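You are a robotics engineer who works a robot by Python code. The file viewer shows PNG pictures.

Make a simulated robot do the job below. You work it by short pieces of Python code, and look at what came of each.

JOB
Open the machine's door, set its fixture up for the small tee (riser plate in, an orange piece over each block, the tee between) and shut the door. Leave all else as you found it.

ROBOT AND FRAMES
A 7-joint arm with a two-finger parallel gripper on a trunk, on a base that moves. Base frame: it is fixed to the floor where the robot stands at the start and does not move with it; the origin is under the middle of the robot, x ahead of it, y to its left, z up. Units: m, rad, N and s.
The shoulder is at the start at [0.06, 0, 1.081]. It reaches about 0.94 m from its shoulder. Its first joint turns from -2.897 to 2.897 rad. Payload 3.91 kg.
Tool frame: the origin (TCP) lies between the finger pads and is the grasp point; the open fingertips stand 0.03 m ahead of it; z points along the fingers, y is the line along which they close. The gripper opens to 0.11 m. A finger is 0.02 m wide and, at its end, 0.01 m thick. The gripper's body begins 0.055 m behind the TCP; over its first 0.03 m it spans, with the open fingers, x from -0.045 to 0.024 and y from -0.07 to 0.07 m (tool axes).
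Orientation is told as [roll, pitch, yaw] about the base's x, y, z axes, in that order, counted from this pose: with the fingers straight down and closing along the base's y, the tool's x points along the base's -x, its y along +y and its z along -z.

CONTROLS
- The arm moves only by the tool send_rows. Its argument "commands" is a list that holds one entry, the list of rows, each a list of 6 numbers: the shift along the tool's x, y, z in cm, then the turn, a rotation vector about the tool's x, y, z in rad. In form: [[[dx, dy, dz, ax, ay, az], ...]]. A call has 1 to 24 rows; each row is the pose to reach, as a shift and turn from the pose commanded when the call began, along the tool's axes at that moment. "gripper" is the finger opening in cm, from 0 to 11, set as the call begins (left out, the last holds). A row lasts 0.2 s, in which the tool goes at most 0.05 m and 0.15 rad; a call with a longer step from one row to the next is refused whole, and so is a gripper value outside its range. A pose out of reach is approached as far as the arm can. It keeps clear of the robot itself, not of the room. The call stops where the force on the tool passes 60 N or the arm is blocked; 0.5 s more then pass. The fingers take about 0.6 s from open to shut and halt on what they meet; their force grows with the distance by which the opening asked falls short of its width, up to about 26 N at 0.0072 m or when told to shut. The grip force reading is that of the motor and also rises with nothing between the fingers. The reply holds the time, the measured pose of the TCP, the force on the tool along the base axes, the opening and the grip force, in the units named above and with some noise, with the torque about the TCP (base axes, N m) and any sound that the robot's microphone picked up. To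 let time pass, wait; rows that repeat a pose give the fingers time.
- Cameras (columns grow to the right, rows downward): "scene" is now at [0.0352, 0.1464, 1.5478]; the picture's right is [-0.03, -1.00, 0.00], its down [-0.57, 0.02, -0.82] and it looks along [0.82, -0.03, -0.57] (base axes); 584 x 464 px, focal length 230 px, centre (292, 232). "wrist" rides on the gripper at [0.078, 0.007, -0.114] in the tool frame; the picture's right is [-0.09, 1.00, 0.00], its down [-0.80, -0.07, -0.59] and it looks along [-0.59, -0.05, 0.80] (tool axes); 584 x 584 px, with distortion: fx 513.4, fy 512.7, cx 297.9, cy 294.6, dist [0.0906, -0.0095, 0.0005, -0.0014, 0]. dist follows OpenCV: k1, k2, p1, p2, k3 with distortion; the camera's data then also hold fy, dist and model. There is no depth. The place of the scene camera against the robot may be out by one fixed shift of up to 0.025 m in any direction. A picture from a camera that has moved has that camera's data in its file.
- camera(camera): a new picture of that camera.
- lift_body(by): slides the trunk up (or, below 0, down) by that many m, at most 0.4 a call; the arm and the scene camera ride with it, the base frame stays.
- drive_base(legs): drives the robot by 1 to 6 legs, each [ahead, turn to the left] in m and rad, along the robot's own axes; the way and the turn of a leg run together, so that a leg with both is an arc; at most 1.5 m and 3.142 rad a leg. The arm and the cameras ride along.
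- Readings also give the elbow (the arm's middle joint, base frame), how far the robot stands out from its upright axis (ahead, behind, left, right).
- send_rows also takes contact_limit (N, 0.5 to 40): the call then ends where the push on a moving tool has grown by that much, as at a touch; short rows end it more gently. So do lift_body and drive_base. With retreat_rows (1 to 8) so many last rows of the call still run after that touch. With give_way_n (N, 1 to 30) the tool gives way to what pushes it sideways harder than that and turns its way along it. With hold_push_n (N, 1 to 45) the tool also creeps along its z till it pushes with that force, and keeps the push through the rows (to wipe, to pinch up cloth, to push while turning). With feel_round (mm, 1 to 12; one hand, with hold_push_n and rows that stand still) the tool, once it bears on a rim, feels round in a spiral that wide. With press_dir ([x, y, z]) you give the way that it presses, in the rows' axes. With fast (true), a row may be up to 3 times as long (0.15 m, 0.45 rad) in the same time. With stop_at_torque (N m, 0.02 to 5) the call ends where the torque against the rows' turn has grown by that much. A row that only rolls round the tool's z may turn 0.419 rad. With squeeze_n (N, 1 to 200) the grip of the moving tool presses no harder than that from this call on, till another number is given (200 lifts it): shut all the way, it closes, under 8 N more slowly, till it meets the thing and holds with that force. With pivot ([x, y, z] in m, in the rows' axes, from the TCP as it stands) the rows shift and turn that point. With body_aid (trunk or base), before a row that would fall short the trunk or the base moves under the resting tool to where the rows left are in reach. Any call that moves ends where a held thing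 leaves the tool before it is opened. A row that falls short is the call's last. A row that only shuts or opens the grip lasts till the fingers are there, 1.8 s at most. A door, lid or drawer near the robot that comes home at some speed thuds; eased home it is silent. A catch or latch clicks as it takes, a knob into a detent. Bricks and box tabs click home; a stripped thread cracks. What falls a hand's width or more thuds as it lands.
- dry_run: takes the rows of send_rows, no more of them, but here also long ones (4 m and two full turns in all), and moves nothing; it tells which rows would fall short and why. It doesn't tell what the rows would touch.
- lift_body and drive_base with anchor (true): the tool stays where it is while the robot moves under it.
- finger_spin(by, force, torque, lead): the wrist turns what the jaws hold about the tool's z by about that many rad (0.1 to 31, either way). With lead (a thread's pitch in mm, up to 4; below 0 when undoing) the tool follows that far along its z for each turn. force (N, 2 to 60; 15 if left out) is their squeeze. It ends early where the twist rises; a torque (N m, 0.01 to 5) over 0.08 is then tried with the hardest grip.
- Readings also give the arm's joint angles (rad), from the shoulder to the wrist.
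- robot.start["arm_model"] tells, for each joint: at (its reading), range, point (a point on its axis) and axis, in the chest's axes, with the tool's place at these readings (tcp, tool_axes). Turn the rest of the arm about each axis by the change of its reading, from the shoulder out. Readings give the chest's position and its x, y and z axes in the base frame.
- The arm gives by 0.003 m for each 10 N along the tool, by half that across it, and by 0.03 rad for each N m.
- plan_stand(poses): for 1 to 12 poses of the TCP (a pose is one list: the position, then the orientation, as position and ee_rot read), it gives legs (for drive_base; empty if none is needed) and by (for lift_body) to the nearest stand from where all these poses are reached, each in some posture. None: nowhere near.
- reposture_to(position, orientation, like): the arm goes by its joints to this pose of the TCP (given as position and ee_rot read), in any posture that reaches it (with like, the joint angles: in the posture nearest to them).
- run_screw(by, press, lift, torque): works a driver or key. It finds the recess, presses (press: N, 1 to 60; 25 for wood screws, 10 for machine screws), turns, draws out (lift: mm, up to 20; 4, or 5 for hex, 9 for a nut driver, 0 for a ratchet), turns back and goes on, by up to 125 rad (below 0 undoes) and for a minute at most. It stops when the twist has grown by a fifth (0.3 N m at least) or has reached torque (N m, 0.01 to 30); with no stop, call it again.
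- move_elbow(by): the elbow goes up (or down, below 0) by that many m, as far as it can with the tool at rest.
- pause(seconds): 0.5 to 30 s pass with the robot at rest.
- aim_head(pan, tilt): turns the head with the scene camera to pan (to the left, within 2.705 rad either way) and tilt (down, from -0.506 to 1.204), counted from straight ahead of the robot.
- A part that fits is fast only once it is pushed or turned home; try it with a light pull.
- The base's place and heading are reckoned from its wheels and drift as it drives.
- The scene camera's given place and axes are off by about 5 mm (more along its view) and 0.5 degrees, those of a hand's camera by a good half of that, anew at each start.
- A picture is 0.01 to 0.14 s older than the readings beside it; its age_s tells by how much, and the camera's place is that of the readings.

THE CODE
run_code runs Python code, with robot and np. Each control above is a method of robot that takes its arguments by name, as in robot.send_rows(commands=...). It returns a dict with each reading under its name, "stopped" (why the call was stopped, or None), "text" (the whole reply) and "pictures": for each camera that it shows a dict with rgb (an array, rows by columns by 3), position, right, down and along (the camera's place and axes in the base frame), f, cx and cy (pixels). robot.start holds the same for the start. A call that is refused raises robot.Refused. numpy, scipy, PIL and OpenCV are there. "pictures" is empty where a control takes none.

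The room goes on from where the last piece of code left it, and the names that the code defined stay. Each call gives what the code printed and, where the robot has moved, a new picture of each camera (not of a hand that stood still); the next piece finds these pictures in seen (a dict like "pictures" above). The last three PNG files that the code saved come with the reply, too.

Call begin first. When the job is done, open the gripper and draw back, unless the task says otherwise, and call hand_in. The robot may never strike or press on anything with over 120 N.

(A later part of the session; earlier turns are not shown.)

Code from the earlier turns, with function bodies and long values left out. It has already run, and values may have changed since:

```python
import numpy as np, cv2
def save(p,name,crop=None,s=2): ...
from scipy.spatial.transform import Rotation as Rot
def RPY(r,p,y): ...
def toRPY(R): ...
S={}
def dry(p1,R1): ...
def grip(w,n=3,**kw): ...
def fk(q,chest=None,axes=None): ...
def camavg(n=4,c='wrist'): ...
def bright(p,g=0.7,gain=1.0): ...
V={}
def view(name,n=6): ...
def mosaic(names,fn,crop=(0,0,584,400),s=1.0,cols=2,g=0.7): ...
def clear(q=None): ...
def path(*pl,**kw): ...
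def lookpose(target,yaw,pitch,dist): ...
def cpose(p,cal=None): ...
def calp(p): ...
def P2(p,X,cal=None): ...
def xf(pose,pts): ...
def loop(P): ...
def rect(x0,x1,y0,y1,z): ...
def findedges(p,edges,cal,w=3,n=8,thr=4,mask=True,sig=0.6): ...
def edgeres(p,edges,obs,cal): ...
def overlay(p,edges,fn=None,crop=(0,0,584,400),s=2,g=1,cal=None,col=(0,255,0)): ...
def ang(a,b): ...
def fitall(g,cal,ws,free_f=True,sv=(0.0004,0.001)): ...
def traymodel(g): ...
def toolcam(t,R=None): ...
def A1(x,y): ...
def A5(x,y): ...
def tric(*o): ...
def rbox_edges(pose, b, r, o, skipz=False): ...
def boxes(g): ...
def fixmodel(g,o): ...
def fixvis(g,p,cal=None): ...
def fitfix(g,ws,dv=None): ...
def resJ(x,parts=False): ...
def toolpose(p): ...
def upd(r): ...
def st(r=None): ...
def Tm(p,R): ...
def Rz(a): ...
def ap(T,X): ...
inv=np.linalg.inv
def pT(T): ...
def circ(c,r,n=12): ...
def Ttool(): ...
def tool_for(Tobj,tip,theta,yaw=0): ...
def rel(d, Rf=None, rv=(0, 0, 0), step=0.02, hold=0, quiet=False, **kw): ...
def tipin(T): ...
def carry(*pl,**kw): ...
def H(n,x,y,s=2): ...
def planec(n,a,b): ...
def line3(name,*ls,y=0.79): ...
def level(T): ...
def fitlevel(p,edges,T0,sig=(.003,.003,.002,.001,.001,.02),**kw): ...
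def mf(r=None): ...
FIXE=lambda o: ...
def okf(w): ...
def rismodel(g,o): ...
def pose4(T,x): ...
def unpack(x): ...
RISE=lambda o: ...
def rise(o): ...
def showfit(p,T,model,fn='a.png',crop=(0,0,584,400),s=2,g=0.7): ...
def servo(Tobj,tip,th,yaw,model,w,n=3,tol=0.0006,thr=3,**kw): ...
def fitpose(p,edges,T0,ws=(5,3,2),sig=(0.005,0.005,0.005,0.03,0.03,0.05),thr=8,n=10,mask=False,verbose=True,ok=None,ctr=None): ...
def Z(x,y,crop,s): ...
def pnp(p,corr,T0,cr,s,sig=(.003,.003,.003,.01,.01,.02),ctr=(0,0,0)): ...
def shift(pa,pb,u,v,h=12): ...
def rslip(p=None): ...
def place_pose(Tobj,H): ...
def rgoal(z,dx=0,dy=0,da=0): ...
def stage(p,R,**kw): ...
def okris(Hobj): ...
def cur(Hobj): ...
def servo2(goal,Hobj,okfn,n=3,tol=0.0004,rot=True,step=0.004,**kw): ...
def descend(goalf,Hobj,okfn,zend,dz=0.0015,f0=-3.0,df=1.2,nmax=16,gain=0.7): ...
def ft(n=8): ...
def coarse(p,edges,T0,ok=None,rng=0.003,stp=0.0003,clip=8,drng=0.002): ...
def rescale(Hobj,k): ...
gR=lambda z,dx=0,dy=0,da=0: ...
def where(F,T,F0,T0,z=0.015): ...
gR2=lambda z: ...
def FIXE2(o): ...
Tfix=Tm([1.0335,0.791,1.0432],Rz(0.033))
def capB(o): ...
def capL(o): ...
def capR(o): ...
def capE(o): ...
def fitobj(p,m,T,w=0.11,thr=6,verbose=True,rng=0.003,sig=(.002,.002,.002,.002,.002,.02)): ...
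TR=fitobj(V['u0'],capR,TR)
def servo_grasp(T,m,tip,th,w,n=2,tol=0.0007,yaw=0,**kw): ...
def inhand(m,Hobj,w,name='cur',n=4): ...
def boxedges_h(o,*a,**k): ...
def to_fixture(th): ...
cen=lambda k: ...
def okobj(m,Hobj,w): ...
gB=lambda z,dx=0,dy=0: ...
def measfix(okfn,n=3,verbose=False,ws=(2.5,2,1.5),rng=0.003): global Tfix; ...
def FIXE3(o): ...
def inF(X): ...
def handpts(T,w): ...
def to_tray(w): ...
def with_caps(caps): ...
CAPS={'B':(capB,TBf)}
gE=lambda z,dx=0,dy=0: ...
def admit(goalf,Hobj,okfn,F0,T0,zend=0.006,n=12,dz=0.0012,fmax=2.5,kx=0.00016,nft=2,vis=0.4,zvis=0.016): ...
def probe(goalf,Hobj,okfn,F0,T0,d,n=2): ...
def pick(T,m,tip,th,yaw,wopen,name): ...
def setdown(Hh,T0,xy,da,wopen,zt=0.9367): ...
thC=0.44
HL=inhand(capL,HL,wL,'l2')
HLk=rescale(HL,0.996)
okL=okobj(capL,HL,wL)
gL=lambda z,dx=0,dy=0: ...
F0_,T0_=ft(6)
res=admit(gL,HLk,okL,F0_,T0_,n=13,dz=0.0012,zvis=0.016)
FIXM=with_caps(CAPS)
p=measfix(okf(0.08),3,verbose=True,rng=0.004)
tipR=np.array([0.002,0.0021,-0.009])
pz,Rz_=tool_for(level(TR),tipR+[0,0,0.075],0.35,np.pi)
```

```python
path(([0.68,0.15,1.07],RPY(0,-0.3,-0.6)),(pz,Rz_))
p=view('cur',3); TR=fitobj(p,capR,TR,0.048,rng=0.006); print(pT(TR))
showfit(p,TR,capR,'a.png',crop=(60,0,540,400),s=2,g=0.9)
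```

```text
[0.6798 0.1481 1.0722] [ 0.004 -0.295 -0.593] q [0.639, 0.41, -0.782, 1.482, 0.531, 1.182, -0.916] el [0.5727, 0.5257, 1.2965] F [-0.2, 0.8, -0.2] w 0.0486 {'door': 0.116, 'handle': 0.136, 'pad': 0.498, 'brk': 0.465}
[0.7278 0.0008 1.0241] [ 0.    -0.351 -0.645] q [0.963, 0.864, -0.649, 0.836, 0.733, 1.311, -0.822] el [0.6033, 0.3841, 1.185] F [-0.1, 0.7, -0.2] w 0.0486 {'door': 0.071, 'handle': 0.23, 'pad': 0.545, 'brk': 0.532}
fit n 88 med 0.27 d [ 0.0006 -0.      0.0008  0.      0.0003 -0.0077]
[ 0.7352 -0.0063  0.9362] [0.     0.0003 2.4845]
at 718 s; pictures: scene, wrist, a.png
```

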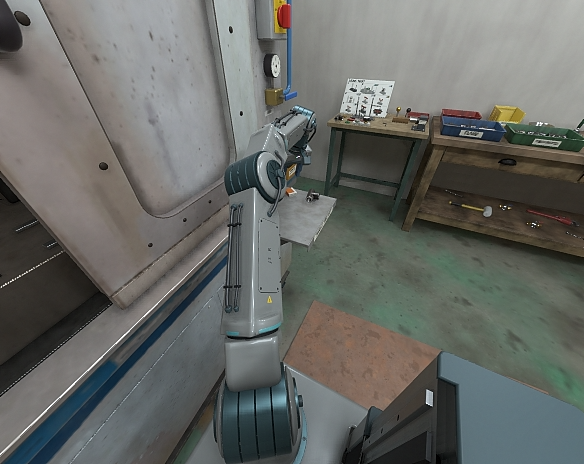

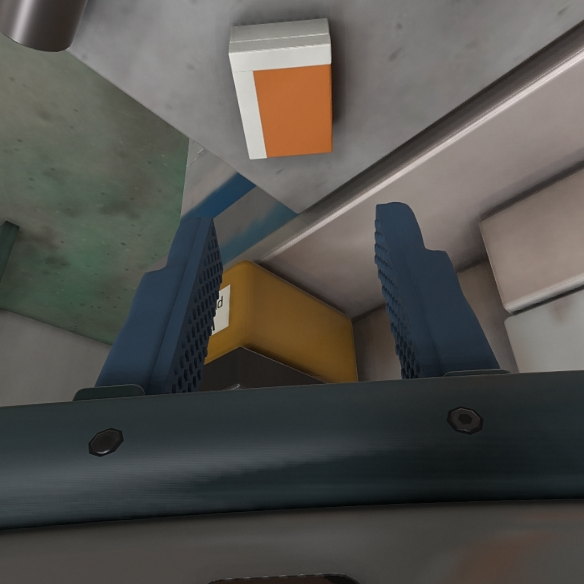

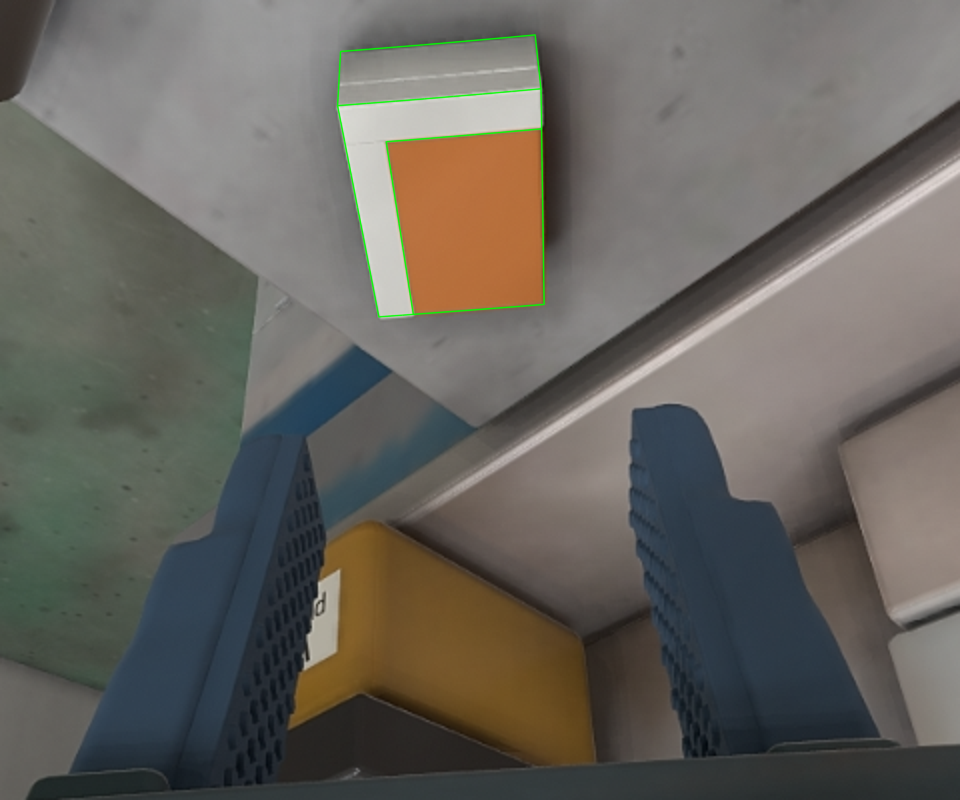

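```python
HR0,wR,TR=pick(TR,capR,tipR,0.35,np.pi,0.048,'R'); print(wR, clear())
```

```text
[ 0.7253 -0.0024  1.0277] [ 0.    -0.354 -0.66 ] q [0.969, 0.862, -0.653, 0.827, 0.733, 1.314, -0.808] el [0.6044, 0.3859, 1.1856] F [-0.2, -0.2, -0.8] w 0.0486 {'door': 0.074, 'handle': 0.231, 'pad': 0.547, 'brk': 0.534}
[ 0.727  -0.0002  0.9988] [ 0.002 -0.348 -0.663] q [0.949, 0.864, -0.641, 0.915, 0.733, 1.246, -0.84] el [0.6098, 0.3908, 1.1849] F [0.1, -0.4, 0.0] w 0.0486 {'door': 0.073, 'handle': 0.227, 'pad': 0.542, 'brk': 0.528}
fit n 89 med 0.19 d [ 0.      0.0001 -0.0002  0.      0.0002  0.0003]
[ 0.7363 -0.0069  0.937 ] [0.     0.0002 2.4848]
servo [ 0.0013  0.0024 -0.002 ] [ 0.0009 -0.0045 -6.2793] None [ 0.02 -0.46  0.22]
servo [0.001  0.0005 0.0002] [-0.0078  0.0009 -0.001 ] None [-0.1   0.36 -0.05]
servo [ 0.0006  0.0007 -0.    ] [ 0.0026  0.0053 -6.2809] None [-0.24  0.14 -0.19]
t 727.0 p [ 0.7239 -0.0014  0.9534] rpy [ 0.003 -0.345 -0.652] F [-0.4, 0.2, -1.1] T [0.01, 0.01, 0.0] w 0.0335 gf 26.4 stop None
  >> mean force: [-0.12, 0.1, -0.12]
fit n 64 med 0.2 d [ 0.0006 -0.      0.0004  0.      0.0003 -0.0007]
(array([ 0.0027,  0.0018, -0.0091]), array([ 0.0027, -0.3446, -3.1385]))
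t 729.7 p [0.725  0.     0.9831] rpy [ 0.004 -0.346 -0.653] F [0.3, -0.1, -0.1] T [0.01, 0.04, -0.03] w 0.0335 gf 25.6 stop None
0.0335 {'door': 0.074, 'handle': 0.228, 'pad': 0.54, 'brk': 0.527}
at 730 s; pictures: scene, wrist, b.png
```

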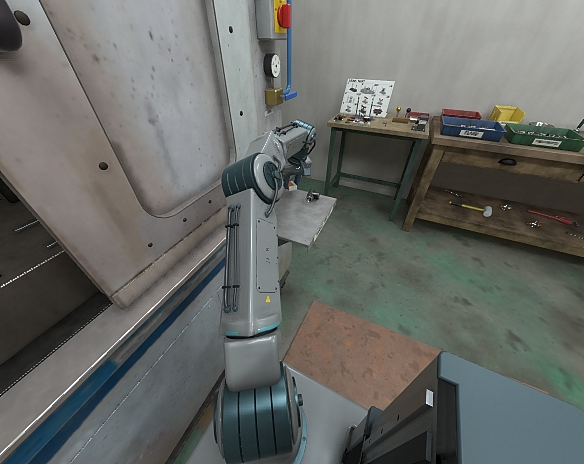

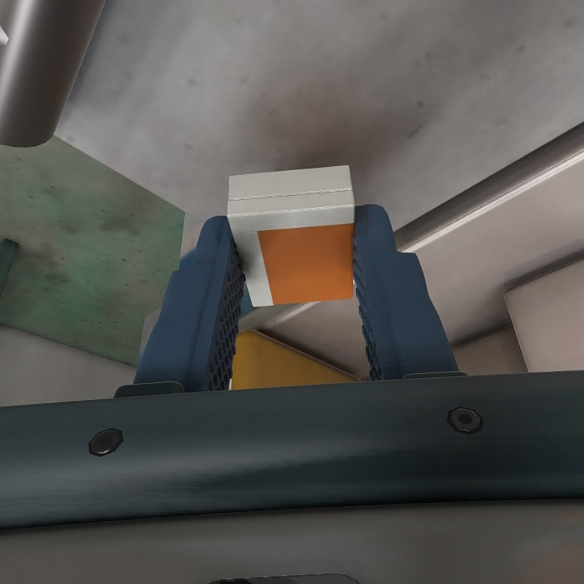

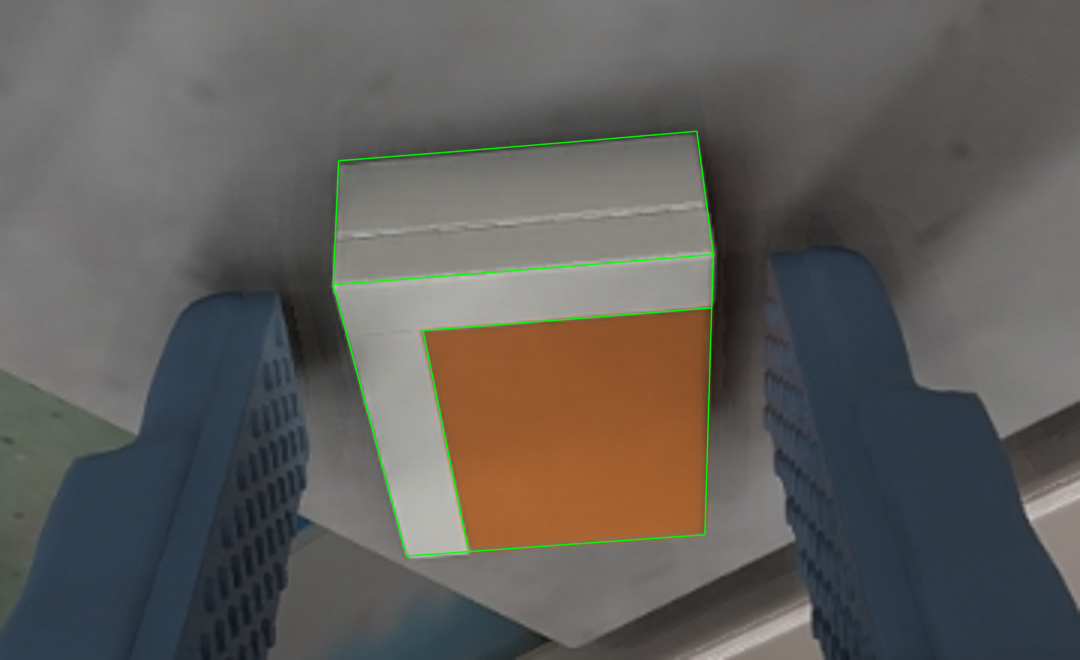

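```python
rel([0,0,0.012],quiet=True)
TR2=setdown(HR0,TR,(0.645,0.16),-2.6,0.046)
path(([0.635,0.17,1.04],RPY(0,-0.2,-1.7)))
print(pT(TR2))
```

```text
[0.6416 0.1695 0.9924] [ 0.006 -0.348 -1.431] q [0.284, 0.44, -1.121, 1.836, 0.506, 0.799, -0.169] el [0.6084, 0.574, 1.2934] F [0.5, 0.0, -0.9] w 0.0335 {'door': 0.128, 'handle': 0.106, 'pad': 0.448, 'brk': 0.417}
[0.6578 0.1606 0.994 ] [ 0.004 -0.348  3.026] q [0.351, 1.018, -1.475, 1.375, 0.661, 1.578, 1.543] el [0.7411, 0.5064, 1.1557] F [0.8, 0.0, -0.1] w 0.0335 {'door': -0.003, 'handle': 0.165, 'pad': 0.372, 'brk': 0.377}
[0.66   0.1592 0.9593] [-0.001 -0.341  3.029] q [0.344, 1.063, -1.456, 1.428, 0.71, 1.525, 1.532] el [0.7497, 0.5068, 1.1412] F [-0.1, -0.6, -0.6] w 0.0335 {'door': -0.009, 'handle': 0.18, 'pad': 0.368, 'brk': 0.378}
t 739.5 p [0.6592 0.1577 0.9555] rpy [-0.001 -0.341  3.028] F [0.4, 1.4, -0.5] T [0.0, 0.0, 0.01] w 0.0335 gf 26.1 stop stopped in row 8: the force on the tool changed by as much as was asked; the commanded pose now lies on the row's line, as far along as the tool got
set [0.646  0.1595 0.9378] [ 0.0006 -0.0019 -0.1163] [ 0.36 -0.49  1.69]
t 744.1 p [0.6574 0.1595 0.9526] rpy [ 0.003 -0.344  3.03 ] F [0.1, 0.5, -0.1] T [0.01, 0.03, -0.01] w 0.0467 gf 0.0 stop None
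  >> mean force: [0.43, -0.2, 0.51]
[0.6358 0.1707 1.04  ] [ 0.002 -0.195 -1.701] q [0.304, 0.525, -1.222, 1.627, 0.482, 1.154, 0.106] el [0.6315, 0.559, 1.2818] F [-0.7, -0.8, 0.3] w 0.0467 {'door': 0.111, 'handle': 0.099, 'pad': 0.434, 'brk': 0.405}
[0.646  0.1595 0.9378] [ 0.      0.     -0.1163]
at 749 s; pictures: scene, wrist
```

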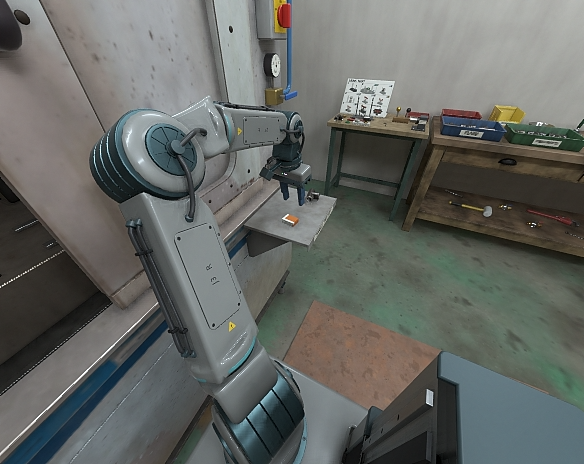

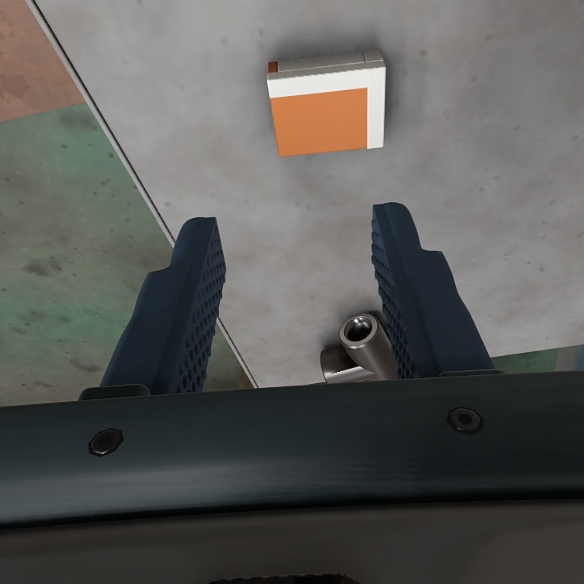

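```python
HR,wR,TR2=pick(TR2,capR,np.array([-0.001,0.0021,-0.008]),thC,0,0.046,'R')
HR=inhand(capR,HR,wR,'cur'); showfit(V['cur'],Ttool()@HR,capR,'a.png',crop=(120,120,480,340),s=3,g=0.9)
print(pT(HL),pT(HLk),pT(HR))
```

```text
[0.6331 0.1627 1.0282] [ 0.001 -0.438 -0.122] q [0.824, 0.384, -0.712, 1.651, 0.735, 1.204, -1.648] el [0.5458, 0.515, 1.3023] F [-0.7, 1.1, -0.1] w 0.0467 {'door': 0.18, 'handle': 0.164, 'pad': 0.531, 'brk': 0.498}
[0.6331 0.1619 0.9996] [ 0.004 -0.44  -0.109] q [0.84, 0.414, -0.689, 1.695, 0.768, 1.152, -1.705] el [0.5511, 0.5038, 1.2933] F [-0.2, -0.3, -0.3] w 0.0467 {'door': 0.178, 'handle': 0.163, 'pad': 0.53, 'brk': 0.497}
fit n 89 med 0.16 d [-0.0003  0.0001  0.0002 -0.0001  0.0002  0.0033]
[0.6453 0.1599 0.9377] [-0.0001  0.0002 -0.113 ]
servo [-0.0024  0.0013 -0.0001] [0.0003 0.0026 0.0014] None [-0.08 -0.07  0.04]
servo [ 0.0008 -0.0008 -0.    ] [-0.0069 -0.0027 -0.0024] None [ 0.24  0.19 -0.16]
servo [ 0.0006  0.0013 -0.0001] [ 0.0071 -0.0057 -0.0015] None [0.08 0.35 0.11]
t 759.9 p [0.634  0.1639 0.9542] rpy [ 0.007 -0.446 -0.114] F [-0.3, 0.5, 0.1] T [-0.02, 0.0, 0.0] w 0.0334 gf 25.8 stop None
  >> mean force: [-0.19, 0.02, 0.31]
fit n 61 med 0.12 d [-0.0002  0.0001  0.     -0.      0.0002 -0.0003]
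(array([-0.0003,  0.0022, -0.0084]), array([ 0.0071, -0.4458, -0.0013]))
t 762.5 p [0.6342 0.1644 0.9827] rpy [ 0.006 -0.445 -0.115] F [-0.5, -0.5, -0.7] T [-0.02, -0.01, -0.05] w 0.0334 gf 25.9 stop None
fit n 61 med 0.11 d [-0.0002  0.      0.0001  0.      0.0003 -0.0002]
tip in obj [-0.0001  0.0022 -0.0085] obj [0.6459 0.1605 0.9672] [-0.0004  0.0013 -0.114 ] F [ 0.2  -0.13  0.04]
[-0.0049  0.0014  0.0193] [ 3.1416 -0.4485 -3.1363] [-0.0045  0.0014  0.0188] [ 3.1416 -0.4485 -3.1363] [-0.0041 -0.0027  0.0194] [ 3.1343 -0.446  -3.1394]
at 763 s; pictures: scene, wrist, b.png, a.png
```

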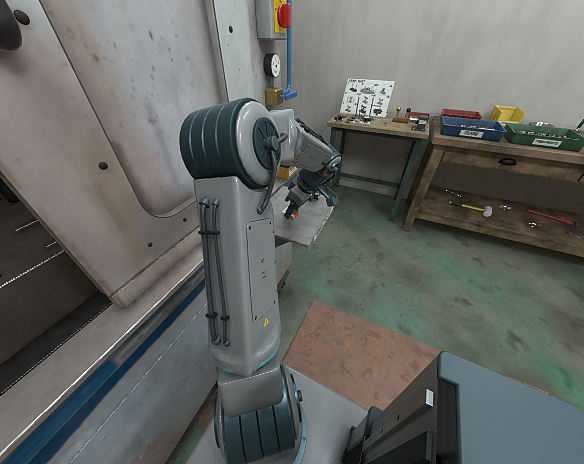

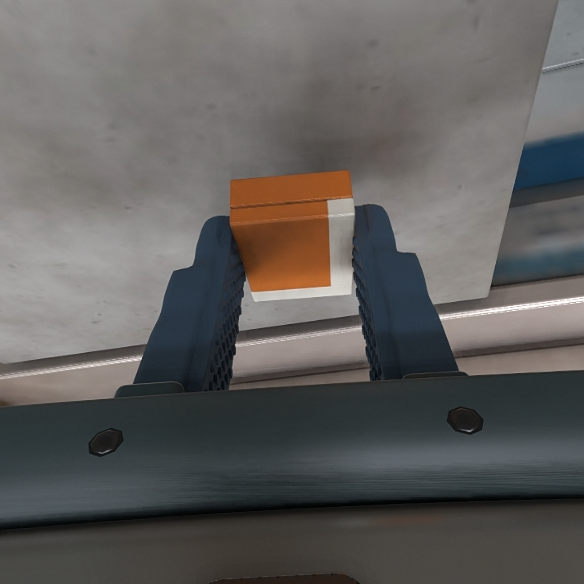

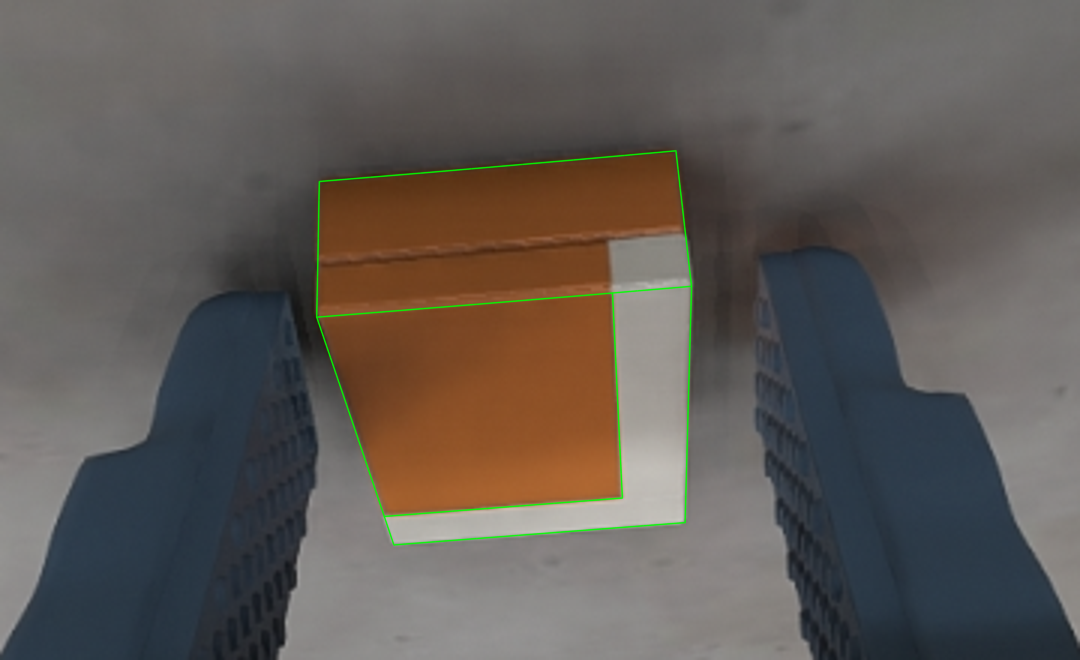

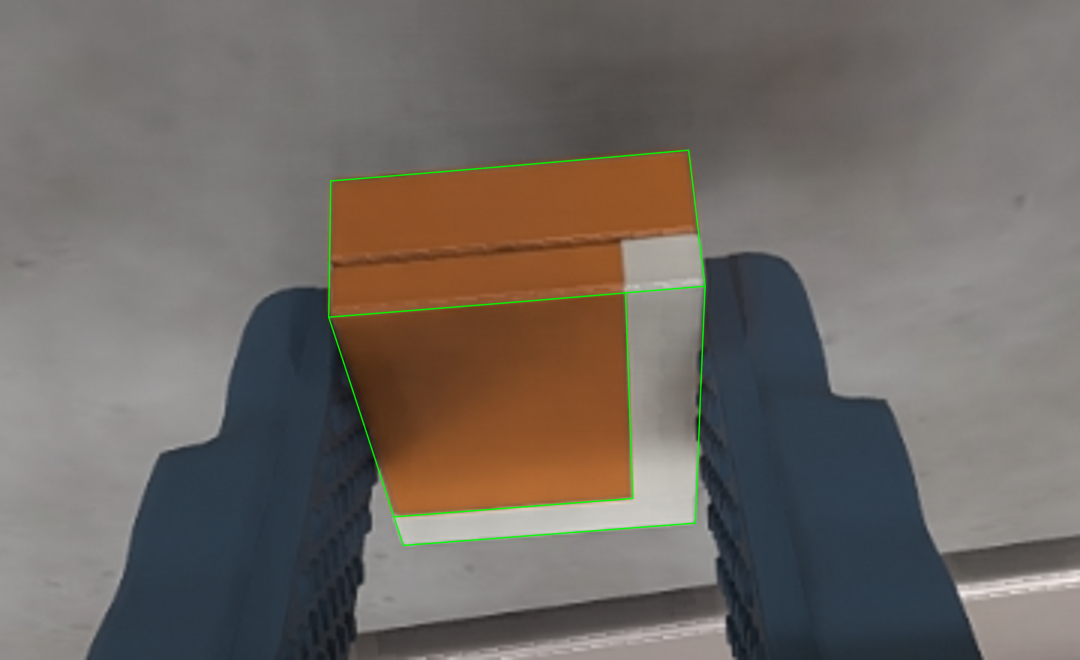

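```python
HRk=rescale(HR,0.996); okR=okobj(capR,HR,wR)
gR=lambda z,dx=0,dy=0: Tm([cen('R')[0]+dx,cen('R')[1]-0.0006+dy,z+0.016],np.eye(3))
carry(([0.64,0.2,1.08],RPY(0,-0.35,-0.3)))
to_fixture(thC)
HR=inhand(capR,HR,wR,'cur'); HRk=rescale(HR,0.996)
print(robot.start['arm_model'])
```

```text
[0.6397 0.1992 1.0805] [-0.002 -0.344 -0.301] q [0.648, 0.229, -0.763, 1.663, 0.499, 1.183, -1.246] el [0.5204, 0.5665, 1.3242] F [-1.0, -0.2, 0.6] w 0.0334 {'door': 0.164, 'handle': 0.174, 'pad': 0.531, 'brk': 0.498}
[0.6396 0.3336 1.1019] [ 0.    -0.305 -0.494] q [0.407, -0.216, -0.609, 1.983, 0.033, 1.072, -0.541] el [0.3914, 0.6558, 1.3388] F [-0.1, 0.4, -0.2] w 0.0334 {'door': 0.158, 'handle': 0.214, 'pad': 0.595, 'brk': 0.563}
[0.6899 0.5481 1.1192] [ 0.004 -0.249 -0.505] q [0.36, -0.475, -0.019, 2.155, -0.037, 1.213, 0.131] el [0.3186, 0.7042, 1.3183] F [0.2, 0.2, -0.8] w 0.0334 {'door': 0.104, 'handle': 0.091, 'pad': 0.429, 'brk': 0.407}
[0.7381 0.7683 1.1466] [ 0.    -0.303 -0.2  ] q [0.202, -0.401, 0.478, 1.993, 0.049, 1.234, 0.456] el [0.339, 0.6948, 1.3244] F [-0.2, 0.8, -1.4] w 0.0334 {'door': 0.122, 'handle': 0.168, 'pad': 0.335, 'brk': 0.335}
[0.8998 0.7902 1.1407] [ 0.004 -0.44   0.038] q [0.195, -0.005, 0.546, 1.733, -0.148, 0.998, 0.363] el [0.4823, 0.6683, 1.3401] F [0.4, -0.1, 0.5] w 0.0334 {'door': 0.083, 'handle': 0.129, 'pad': 0.186, 'brk': 0.204}
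fit n 61 med 0.13 d [-0.0001 -0.      0.0001 -0.      0.0003 -0.0001]
tip in obj [ 0.      0.0022 -0.0085] obj [0.9117 0.7879 1.1247] [-0.0046  0.0072  0.036 ] F [-0.1  -0.65 -0.8 ]
{'at': [0.41207, -0.09599, -0.22358, 2.28533, -0.02635, 0.95033, -0.61924], 'range': [[-2.86234, 2.86234], [-1.46608, 2.05949], [-2.56563, 2.56563], [0.03491, 2.56563], [-2.86234, 2.86234], [-2.00713, 2.00713], [-3.00197, 3.00197]], 'point': [[0.06, 0.0, -0.1629], [0.06, 0.0, -0.0029], [0.05, 0.0043, 0.1105], [0.0569, -0.0078, 0.3788], [0.1484, -0.0743, 0.3444], [0.306, -0.1867, 0.206], [0.306, -0.1867, 0.136]], 'axis': [[0.0, 0.0, -1.0], [0.4006, 0.9163, 0.0], [-0.0879, 0.0384, 0.9954], [0.5928, 0.805, 0.0213], [0.6623, -0.4723, -0.5816], [0.5805, 0.8142, -0.0002], [-0.0002, -0.0001, -1.0]], 'slides': [False, False, False, False, False, False, False], 'tcp': [0.3059, -0.1867, 0.001], 'tool_axes': [[-1.0, 0.0001, 0.0002], [0.0001, 1.0, -0.0001], [-0.0002, -0.0001, -1.0]]}
at 775 s; pictures: scene, wrist
```

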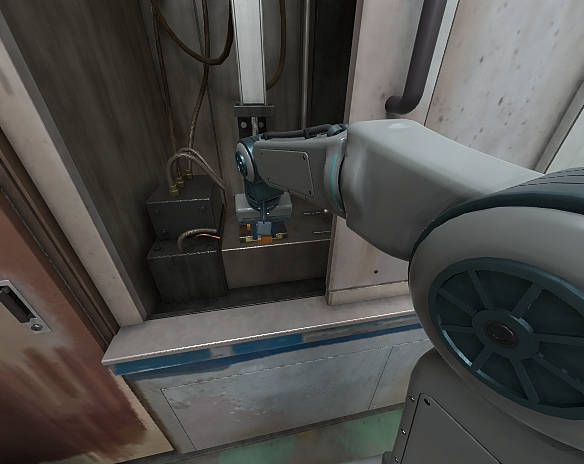

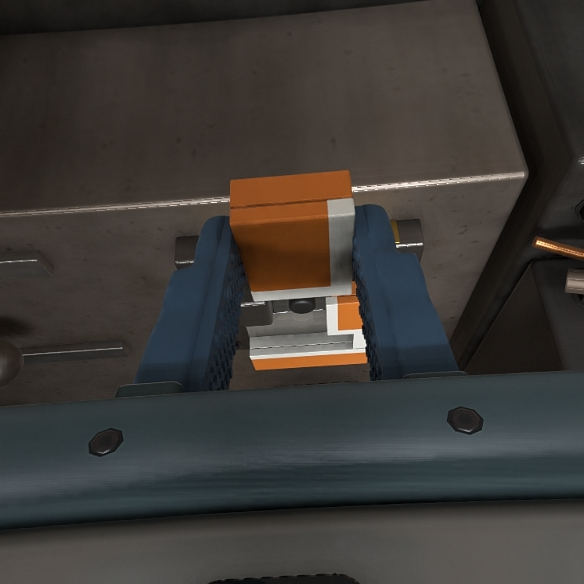

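```python
from scipy.optimize import least_squares
def ik_el(p,R,q0,ely):
    def f(q):
        pts,axs,tcp,Rt=fk(q)
        return np.r_[tcp-p,0.3*Rot.from_matrix(Rt@R.T).as_rotvec(),0.3*(pts[3][1]-ely)]
    s=least_squares(f,q0); return s.x,s.cost
q0=np.array(S['r']['joint angles']); print(fk(q0)[0][3],fk(q0)[2],S['p'],S['r']['elbow'])
pg,Rg=place_pose(Tfix@gR(0.0056),HRk)
for ely in (0.64,0.66,0.68,0.70,0.72,0.75,0.78):
    q,c=ik_el(pg,Rg,q0,ely); print(ely,q.round(2),round(c,9),fk(q)[0][3].round(3),clear(q))
for ely in (0.68,0.70,0.72,0.75,0.78):
    q,c=ik_el(S['p'],S['R'],q0,ely); print(ely,q.round(2),round(c,9),fk(q)[0][3].round(3),clear(q))
```

```text
[0.4833 0.6666 1.3401] [0.9007 0.7902 1.1367] [0.8998 0.7901 1.1404] [0.4823, 0.6683, 1.3401]
0.64 [ 0.16  0.46  0.53  1.33 -0.39  0.99  0.39] 0.0 [0.649 0.64  1.285] {'door': -0.004, 'handle': 0.06, 'pad': 0.049, 'brk': 0.083}
0.66 [ 0.02  0.44  0.32  1.33 -0.26  0.96  0.31] 0.0 [0.643 0.66  1.289] {'door': 0.008, 'handle': 0.069, 'pad': 0.049, 'brk': 0.083}
0.68 [-0.12  0.42  0.1   1.33 -0.14  0.95  0.23] 0.0 [0.638 0.68  1.291] {'door': 0.02, 'handle': 0.081, 'pad': 0.049, 'brk': 0.083}
0.7 [-0.27  0.42 -0.12  1.33 -0.01  0.94  0.15] 0.0 [0.634 0.7   1.291] {'door': 0.031, 'handle': 0.094, 'pad': 0.049, 'brk': 0.083}
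0.72 [-0.42  0.44 -0.33  1.33  0.12  0.95  0.07] 0.0 [0.632 0.72  1.289] {'door': 0.043, 'handle': 0.108, 'pad': 0.049, 'brk': 0.083}
0.75 [-0.61  0.48 -0.63  1.34  0.31  0.97 -0.05] 0.0 [0.629 0.75  1.283] {'door': 0.057, 'handle': 0.131, 'pad': 0.049, 'brk': 0.083}
0.78 [-0.75  0.55 -0.88  1.34  0.5   1.01 -0.17] 0.0 [0.63  0.78  1.272] {'door': 0.068, 'handle': 0.155, 'pad': 0.049, 'brk': 0.083}
0.68 [ 1.08 -0.05  1.39  1.73 -0.09  1.    0.31] 0.0 [0.477 0.68  1.34 ] {'door': 0.085, 'handle': 0.133, 'pad': 0.187, 'brk': 0.203}
0.7 [ 1.2  -0.11  1.45  1.73  0.01  1.    0.23] 0.0 [0.472 0.7   1.338] {'door': 0.086, 'handle': 0.14, 'pad': 0.187, 'brk': 0.203}
0.72 [ 1.25 -0.16  1.45  1.73  0.1   1.    0.16] 0.0 [0.467 0.72  1.336] {'door': 0.087, 'handle': 0.146, 'pad': 0.187, 'brk': 0.203}
0.75 [ 1.31 -0.25  1.42  1.73  0.24  1.02  0.04] 0.0 [0.463 0.75  1.329] {'door': 0.087, 'handle': 0.153, 'pad': 0.187, 'brk': 0.203}
0.78 [ 1.36 -0.34  1.39  1.73  0.37  1.05 -0.06] 0.0 [0.461 0.78  1.32 ] {'door': 0.087, 'handle': 0.159, 'pad': 0.187, 'brk': 0.203}
at 775 s; pictures: none, as the robot has not moved
```

```python
carry(([0.975,0.79,1.14],RPY(0,-thC,0.033)))
q0=np.array(S['r']['joint angles']); P_,A_,t0,R0=fk(q0)
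q=q0.copy()
for ely in np.linspace(P_[3][1],0.745,6)[1:]:
    q,c=ik_el(t0,R0,q,ely); print(round(ely,3),q.round(2),round(c,9),clear(q))
qL=q
for s in np.linspace(0,1,6):
    qq=q0+s*(qL-q0); print(round(s,1),(fk(qq)[2]-t0).round(4),Rot.from_matrix(fk(qq)[3]@R0.T).as_rotvec().round(3))
```

```text
[0.9768 0.7914 1.142 ] [ 0.002 -0.438  0.038] q [0.145, 0.213, 0.539, 1.497, -0.278, 1.052, 0.407] el [0.5633, 0.6595, 1.3237] F [-0.3, 0.1, 1.4] w 0.0334 {'door': 0.053, 'handle': 0.086, 'pad': 0.111, 'brk': 0.133}
0.674 [-0.12  0.19  0.22  1.5  -0.18  1.04  0.34] 0.0 {'door': 0.059, 'handle': 0.098, 'pad': 0.111, 'brk': 0.133}
0.692 [-0.41  0.19 -0.14  1.5  -0.09  1.03  0.27] 0.0 {'door': 0.066, 'handle': 0.111, 'pad': 0.111, 'brk': 0.133}
0.709 [-0.68  0.21 -0.46  1.5   0.01  1.03  0.2 ] 0.0 {'door': 0.071, 'handle': 0.124, 'pad': 0.111, 'brk': 0.133}
0.727 [-0.88  0.24 -0.72  1.5   0.1   1.03  0.13] 0.0 {'door': 0.076, 'handle': 0.136, 'pad': 0.111, 'brk': 0.133}
0.745 [-1.03  0.28 -0.93  1.5   0.2   1.04  0.06] 0.0 {'door': 0.081, 'handle': 0.144, 'pad': 0.111, 'brk': 0.133}
0.0 [0. 0. 0.] [ 0. -0.  0.]
0.2 [ 0.0037 -0.001  -0.0186] [-0.002  0.045 -0.001]
0.4 [ 0.0056 -0.0015 -0.029 ] [-0.006  0.068 -0.002]
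0.6 [ 0.0058 -0.0015 -0.0297] [-0.009  0.068 -0.004]
0.8 [ 0.0042 -0.0009 -0.0201] [-0.008  0.046 -0.004]
1.0 [-0.  0.  0.] [-0. -0.  0.]
at 777 s; pictures: scene, wrist
```

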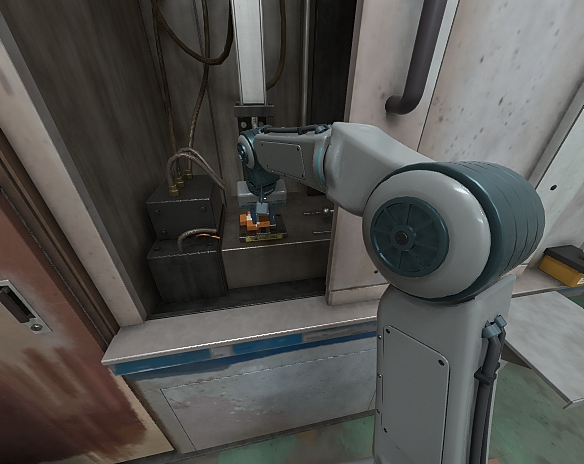

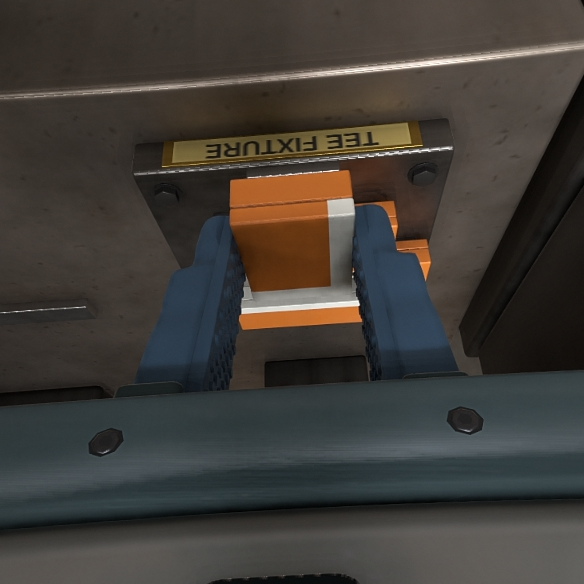

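```python
def swing(ely,n=4):
    p0=S['p'].copy(); r0=np.array(S['r']['ee_rot']); q=np.array(S['r']['joint angles']); P_,A_,t0,R0=fk(q)
    pos=np.array(S['r']['ee_pos']) if 'ee_pos' in S['r'] else np.array(S['r']['position'])
    for e in np.linspace(P_[3][1],ely,n+1)[1:]:
        q,c=ik_el(t0,R0,q,e); assert c<1e-7
        r=upd(robot.reposture_to(position=[float(x) for x in pos],orientation=[float(x) for x in r0],like=[float(x) for x in q]))
        print(S['p'].round(4),r['joint angles'],r['elbow'],r['grip_width'],r['stopped'],clear())
        if r['stopped']: break
print(S['r'].keys())
swing(0.73)
```

```text
dict_keys(['stopped', 'text', 'clock', 'position', 'ee_rot', 'contact_force', 'ft_torque', 'grip_width', 'gripper_force', 'joint angles', 'elbow', "joints allow a turn about the tool's z of", 'trunk travel left (down, up)', 'robot x, y, heading', 'stands out', 'chest position', 'chest axes', 'head pan, tilt', 'pictures'])
[0.9765 0.7894 1.1424] [-0.126, 0.192, 0.206, 1.496, -0.178, 1.04, 0.333] [0.5583, 0.6738, 1.3245] 0.0334 None {'door': 0.06, 'handle': 0.099, 'pad': 0.111, 'brk': 0.132}
[0.9763 0.7896 1.142 ] [-0.4, 0.19, -0.122, 1.496, -0.089, 1.031, 0.271] [0.5523, 0.6905, 1.324] 0.0334 None {'door': 0.066, 'handle': 0.111, 'pad': 0.111, 'brk': 0.132}
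[0.9771 0.7894 1.142 ] [-0.663, 0.206, -0.445, 1.494, 0.005, 1.031, 0.201] [0.5471, 0.71, 1.3268] 0.0334 None {'door': 0.07, 'handle': 0.123, 'pad': 0.11, 'brk': 0.132}
[0.9773 0.7888 1.1417] [-0.869, 0.236, -0.71, 1.494, 0.098, 1.035, 0.134] [0.5434, 0.7284, 1.323] 0.0334 None {'door': 0.075, 'handle': 0.135, 'pad': 0.11, 'brk': 0.132}
at 781 s; pictures: scene, wrist
```

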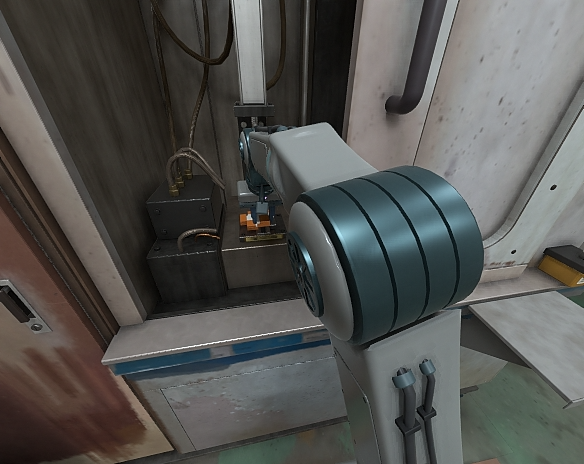

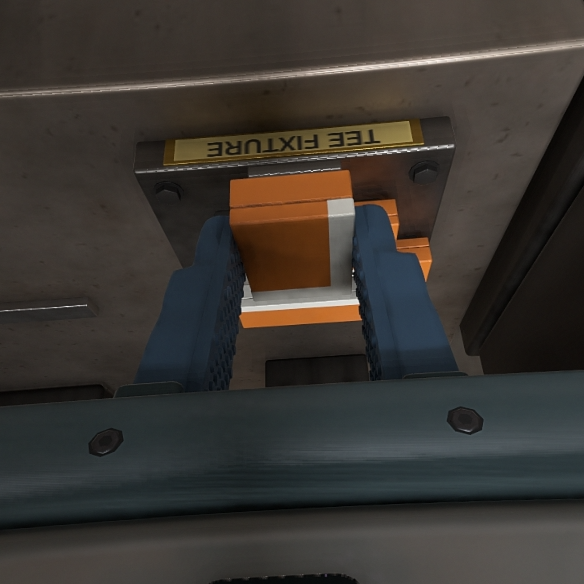

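```python
carry(place_pose(Tfix@gR(0.05,-0.03,0.005),HRk),place_pose(Tfix@gR(0.04),HRk))
p=measfix(okR,3,verbose=True,rng=0.005); print(pT(Tfix)); print(pT(inv(gR(0))@cur(HRk)))
showfit(p,[Tfix,Ttool()@HRk],[FIXM,capR],'a.png',crop=(60,20,540,400),s=2,g=0.9)
```

```text
[1.0357 0.7668 1.1235] [ 0.008 -0.444  0.025] q [-0.686, 0.387, -0.67, 1.358, 0.248, 1.035, -0.005] el [0.5957, 0.744, 1.3012] F [0.1, -0.1, 0.1] w 0.0334 {'door': 0.058, 'handle': 0.124, 'pad': 0.06, 'brk': 0.084}
[1.0684 0.7599 1.1103] [ 0.01  -0.442  0.027] q [-0.597, 0.482, -0.639, 1.25, 0.311, 1.056, -0.047] el [0.6266, 0.7468, 1.2828] F [-1.1, -1.2, -0.8] w 0.0334 {'door': 0.056, 'handle': 0.126, 'pad': 0.036, 'brk': 0.062}
fit n 248 med 0.43 d [ 0.0003  0.     -0.0005 -0.0031  0.003  -0.0004]
[1.0324 0.7906 1.0418] [-0.0031  0.003   0.0326]
[-0.0011 -0.0007  0.0372] [ 0.0043  0.0013 -0.0036]
at 784 s; pictures: scene, wrist, a.png
```

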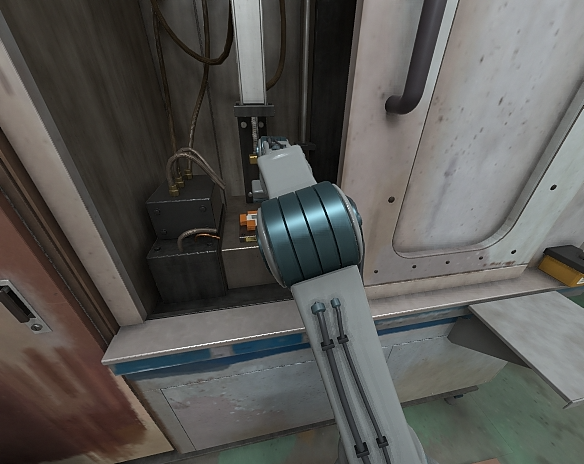

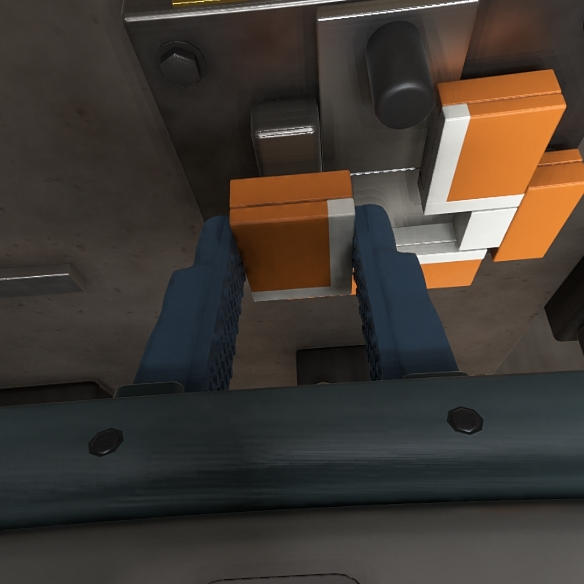

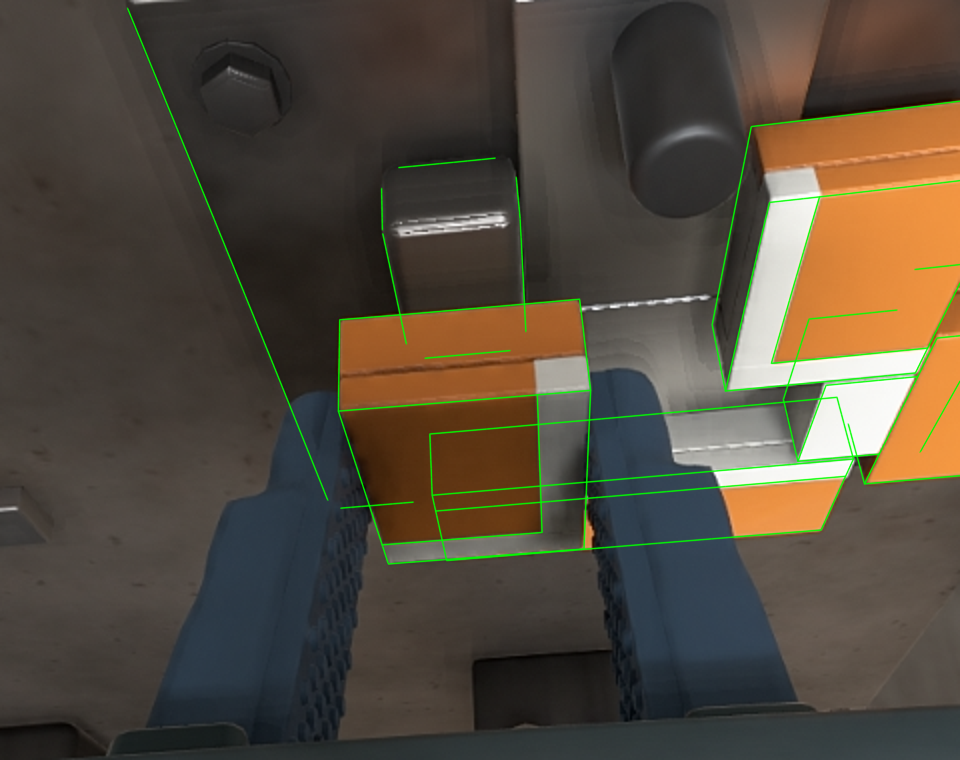

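```python
servo2(gR(0.022),HRk,okR,n=1,contact_limit=3)
servo2(gR(0.0185),HRk,okR,n=3,contact_limit=3); print(clear())
F0_,T0_=ft(6); print(F0_,T0_)
res=admit(gR,HRk,okR,F0_,T0_,n=8,dz=0.0012,zvis=0.016); print(res)
```

```text
servo err [0.0021 0.0002 0.0004] [-0.0011 -0.0029  0.0019] F [-0.32 -0.02 -0.47] None
servo err [ 0.0005 -0.0008  0.0021] [-0.0024 -0.004   0.0015] F [-0.1   0.05 -0.43] None
servo err [-0.0005  0.0003  0.    ] [-0.0005  0.0059  0.0017] F [ 0.05  0.45 -0.25] None
servo err [ 0.0006  0.0003 -0.0003] [-0.0023 -0.0034  0.0017] F [-0.35 -0.07 -0.65] None
{'door': 0.058, 'handle': 0.13, 'pad': 0.043, 'brk': 0.074}
[ 0.0583 -0.0333 -0.33  ] [-0.0017 -0.0083 -0.0067]
0 [0.0006 0.0003 0.0182] [-0.0024 -0.0033  0.0016] dF [-0.13  0.05  0.08] dT [-0.01 -0.01  0.  ]
1 [ 0.0005 -0.0006  0.017 ] [-0.002  -0.0035  0.0019] dF [-0.23  0.21 -0.05] dT [-0.01 -0.    0.02]
2 [-0.0004 -0.0007  0.0151] [ 0.0015 -0.0035  0.0035] dF [-0.54  2.78  2.82] dT [0.11 0.03 0.04]
3 [-0.0003 -0.0002  0.0134] [-0.0002 -0.0019  0.0025] dF [-0.17  1.54  2.87] dT [0.06 0.01 0.  ]
4 [-0.0003 -0.0002  0.0141] [-0.0001 -0.0032  0.0025] dF [-0.09  1.91 -0.55] dT [0.06 0.01 0.02]
5 [-0.0004 -0.0002  0.0135] [ 0.0002 -0.0033  0.0026] dF [0.11 2.64 0.74] dT [0.09 0.03 0.01]
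6 [-0.0002  0.0001  0.0114] [-0.003  -0.0026  0.002 ] dF [-0.06  0.46  0.01] dT [0.01 0.01 0.03]
7 [0.0001 0.0002 0.0101] [-0.0024 -0.0027  0.002 ] dF [-0.12  0.24  0.25] dT [-0.   -0.01  0.  ]
None
at 808 s; pictures: scene, wrist
```

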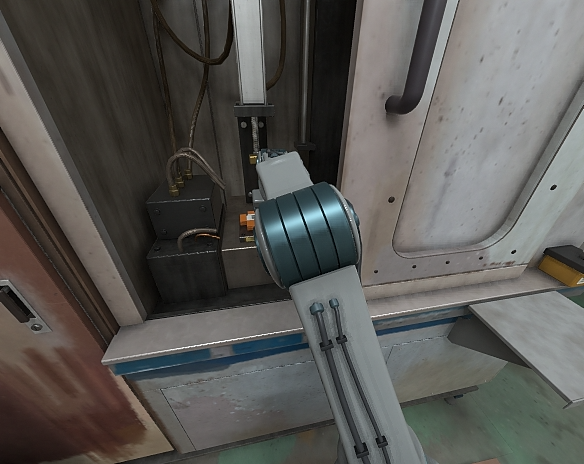

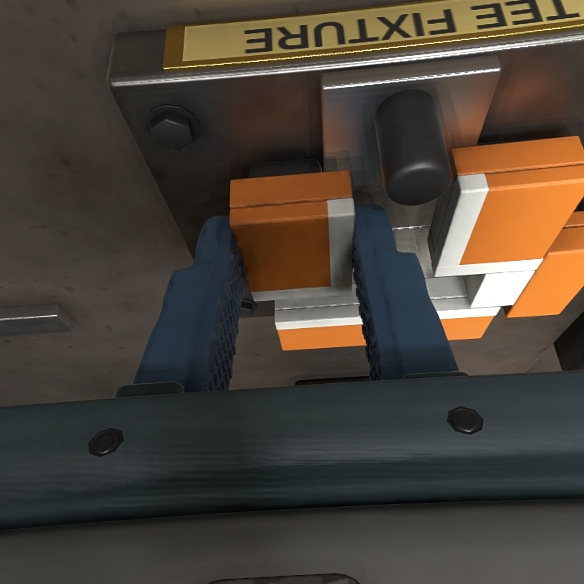

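```python
res=admit(gR,HRk,okR,F0_,T0_,n=10,dz=0.0012,zvis=0.016); print(res)
```

```text
0 [0.0001 0.0002 0.0101] [-0.0024 -0.0027  0.0021] dF [-0.36  0.32 -0.01] dT [0.01 0.01 0.03]
1 [0.     0.0004 0.0089] [-0.0027 -0.0024  0.0018] dF [-0.13 -0.05  0.25] dT [0.01 0.02 0.02]
2 [0.0001 0.0005 0.0077] [-0.0028 -0.0029  0.0015] dF [0.   0.09 0.19] dT [ 0.02  0.01 -0.01]
3 [0.     0.0007 0.0064] [-0.0023 -0.0027  0.0015] dF [-0.25  0.04 -0.2 ] dT [0.01 0.03 0.03]
4 [0.     0.0007 0.0056] [-0.0032 -0.0034  0.0013] dF [-0.46 -1.38  0.4 ] dT [-0.05  0.01 -0.02]
5 [-0.0001  0.0007  0.0056] [-0.0017 -0.0041  0.001 ] dF [ 0.32 -0.59  2.86] dT [ 0.02  0.01 -0.02]
down
True
at 819 s; pictures: scene, wrist
```

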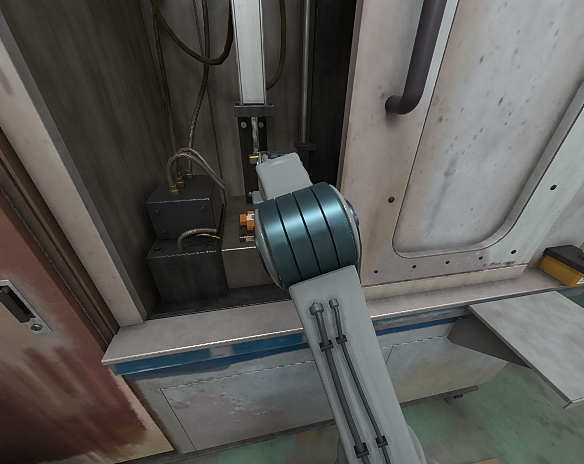

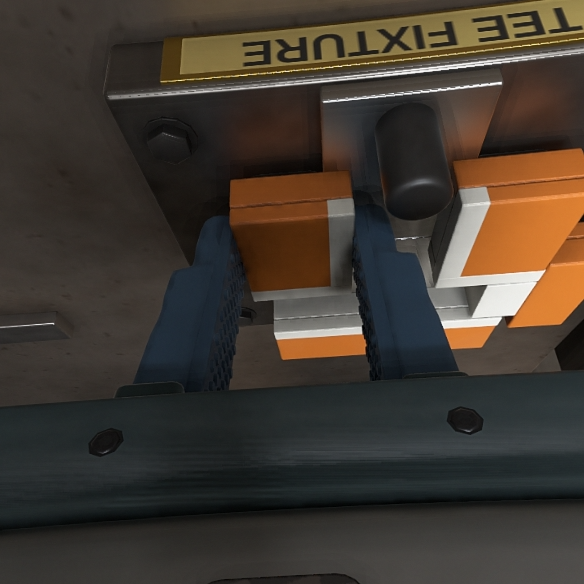

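```python
grip(4.1,4)
rel([0,0,0.022],Rf=level(Tfix)[:3,:3],step=0.003,contact_limit=4)
CAPS['R']=(capR,gR(0.0056,0,0.0005)); FIXM=with_caps(CAPS)
rel([-0.012,0.01,0.022],step=0.01)
grip(10,3)
def capsrep(p,w):
    out={}
    for k,(m,g) in CAPS.items():
        T=fitpose(p,m,Tfix@g,ws=(2.5,2,1.5),sig=(.001,.001,.001,.01,.01,.01),thr=4,ok=okf(w),verbose=False); out[k]=inv(Tfix)@T; print(k,pT(out[k]))
    return out
rel([0,0.024,0],step=0.01)
p=measfix(okf(0.10),3,verbose=True,rng=0.004); print(pT(Tfix)); V['pk0']=p; capsrep(p,0.10)
showfit(p,Tfix,FIXM,'a.png',crop=(60,20,540,400),s=2,g=0.9); save(p,'b.png',crop=(130,50,450,310),s=3.5); print(clear())
```

```text
t 820.6 p [1.0705 0.7608 1.0789] rpy [ 0.001 -0.007 -0.003] F [0.4, -0.3, -0.1] T [0.02, -0.04, 0.02] w 0.0414 gf 0.1 stop None
  >> mean force: [0.08, -0.1, 0.35]
t 822.6 p [1.0702 0.7608 1.101 ] rpy [-0.    -0.007 -0.003] F [0.1, 0.1, -0.7] T [0.01, 0.0, -0.01] w 0.0414 gf 0.2 stop None
t 823.7 p [1.0576 0.7713 1.123 ] rpy [ 0.002 -0.009 -0.003] F [0.1, 0.0, 0.6] T [-0.02, -0.01, 0.02] w 0.0414 gf 0.0 stop None
t 824.9 p [1.0578 0.7715 1.1228] rpy [ 0.002 -0.008 -0.003] F [-0.2, -0.4, 0.2] T [-0.02, 0.01, 0.0] w 0.0999 gf 0.1 stop None
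  >> mean force: [0.16, -0.12, -0.12]
t 826.1 p [1.0578 0.7944 1.1224] rpy [ 0.002 -0.008 -0.002] F [0.4, 0.2, 0.5] T [0.02, 0.02, 0.0] w 0.0999 gf 0.0 stop None
fit n 394 med 0.37 d [ 0.0003 -0.0002 -0.0007 -0.0014  0.0017  0.0002]
[1.0328 0.7899 1.0424] [-0.0014  0.0017  0.0332]
B [0.1179 0.0001 0.0216] [ 0.0028  0.0002 -0.0003]
E [0.0872 0.0585 0.0212] [ 0.0022 -0.0053  0.0066]
L [0.0476 0.0339 0.0215] [0.0064 0.0007 0.008 ]
R [ 0.0477 -0.0334  0.0213] [-0.0001  0.0029 -0.0013]
{'door': 0.085, 'handle': 0.145, 'pad': 0.041, 'brk': 0.066}
at 827 s; pictures: scene, wrist, a.png, b.png
```

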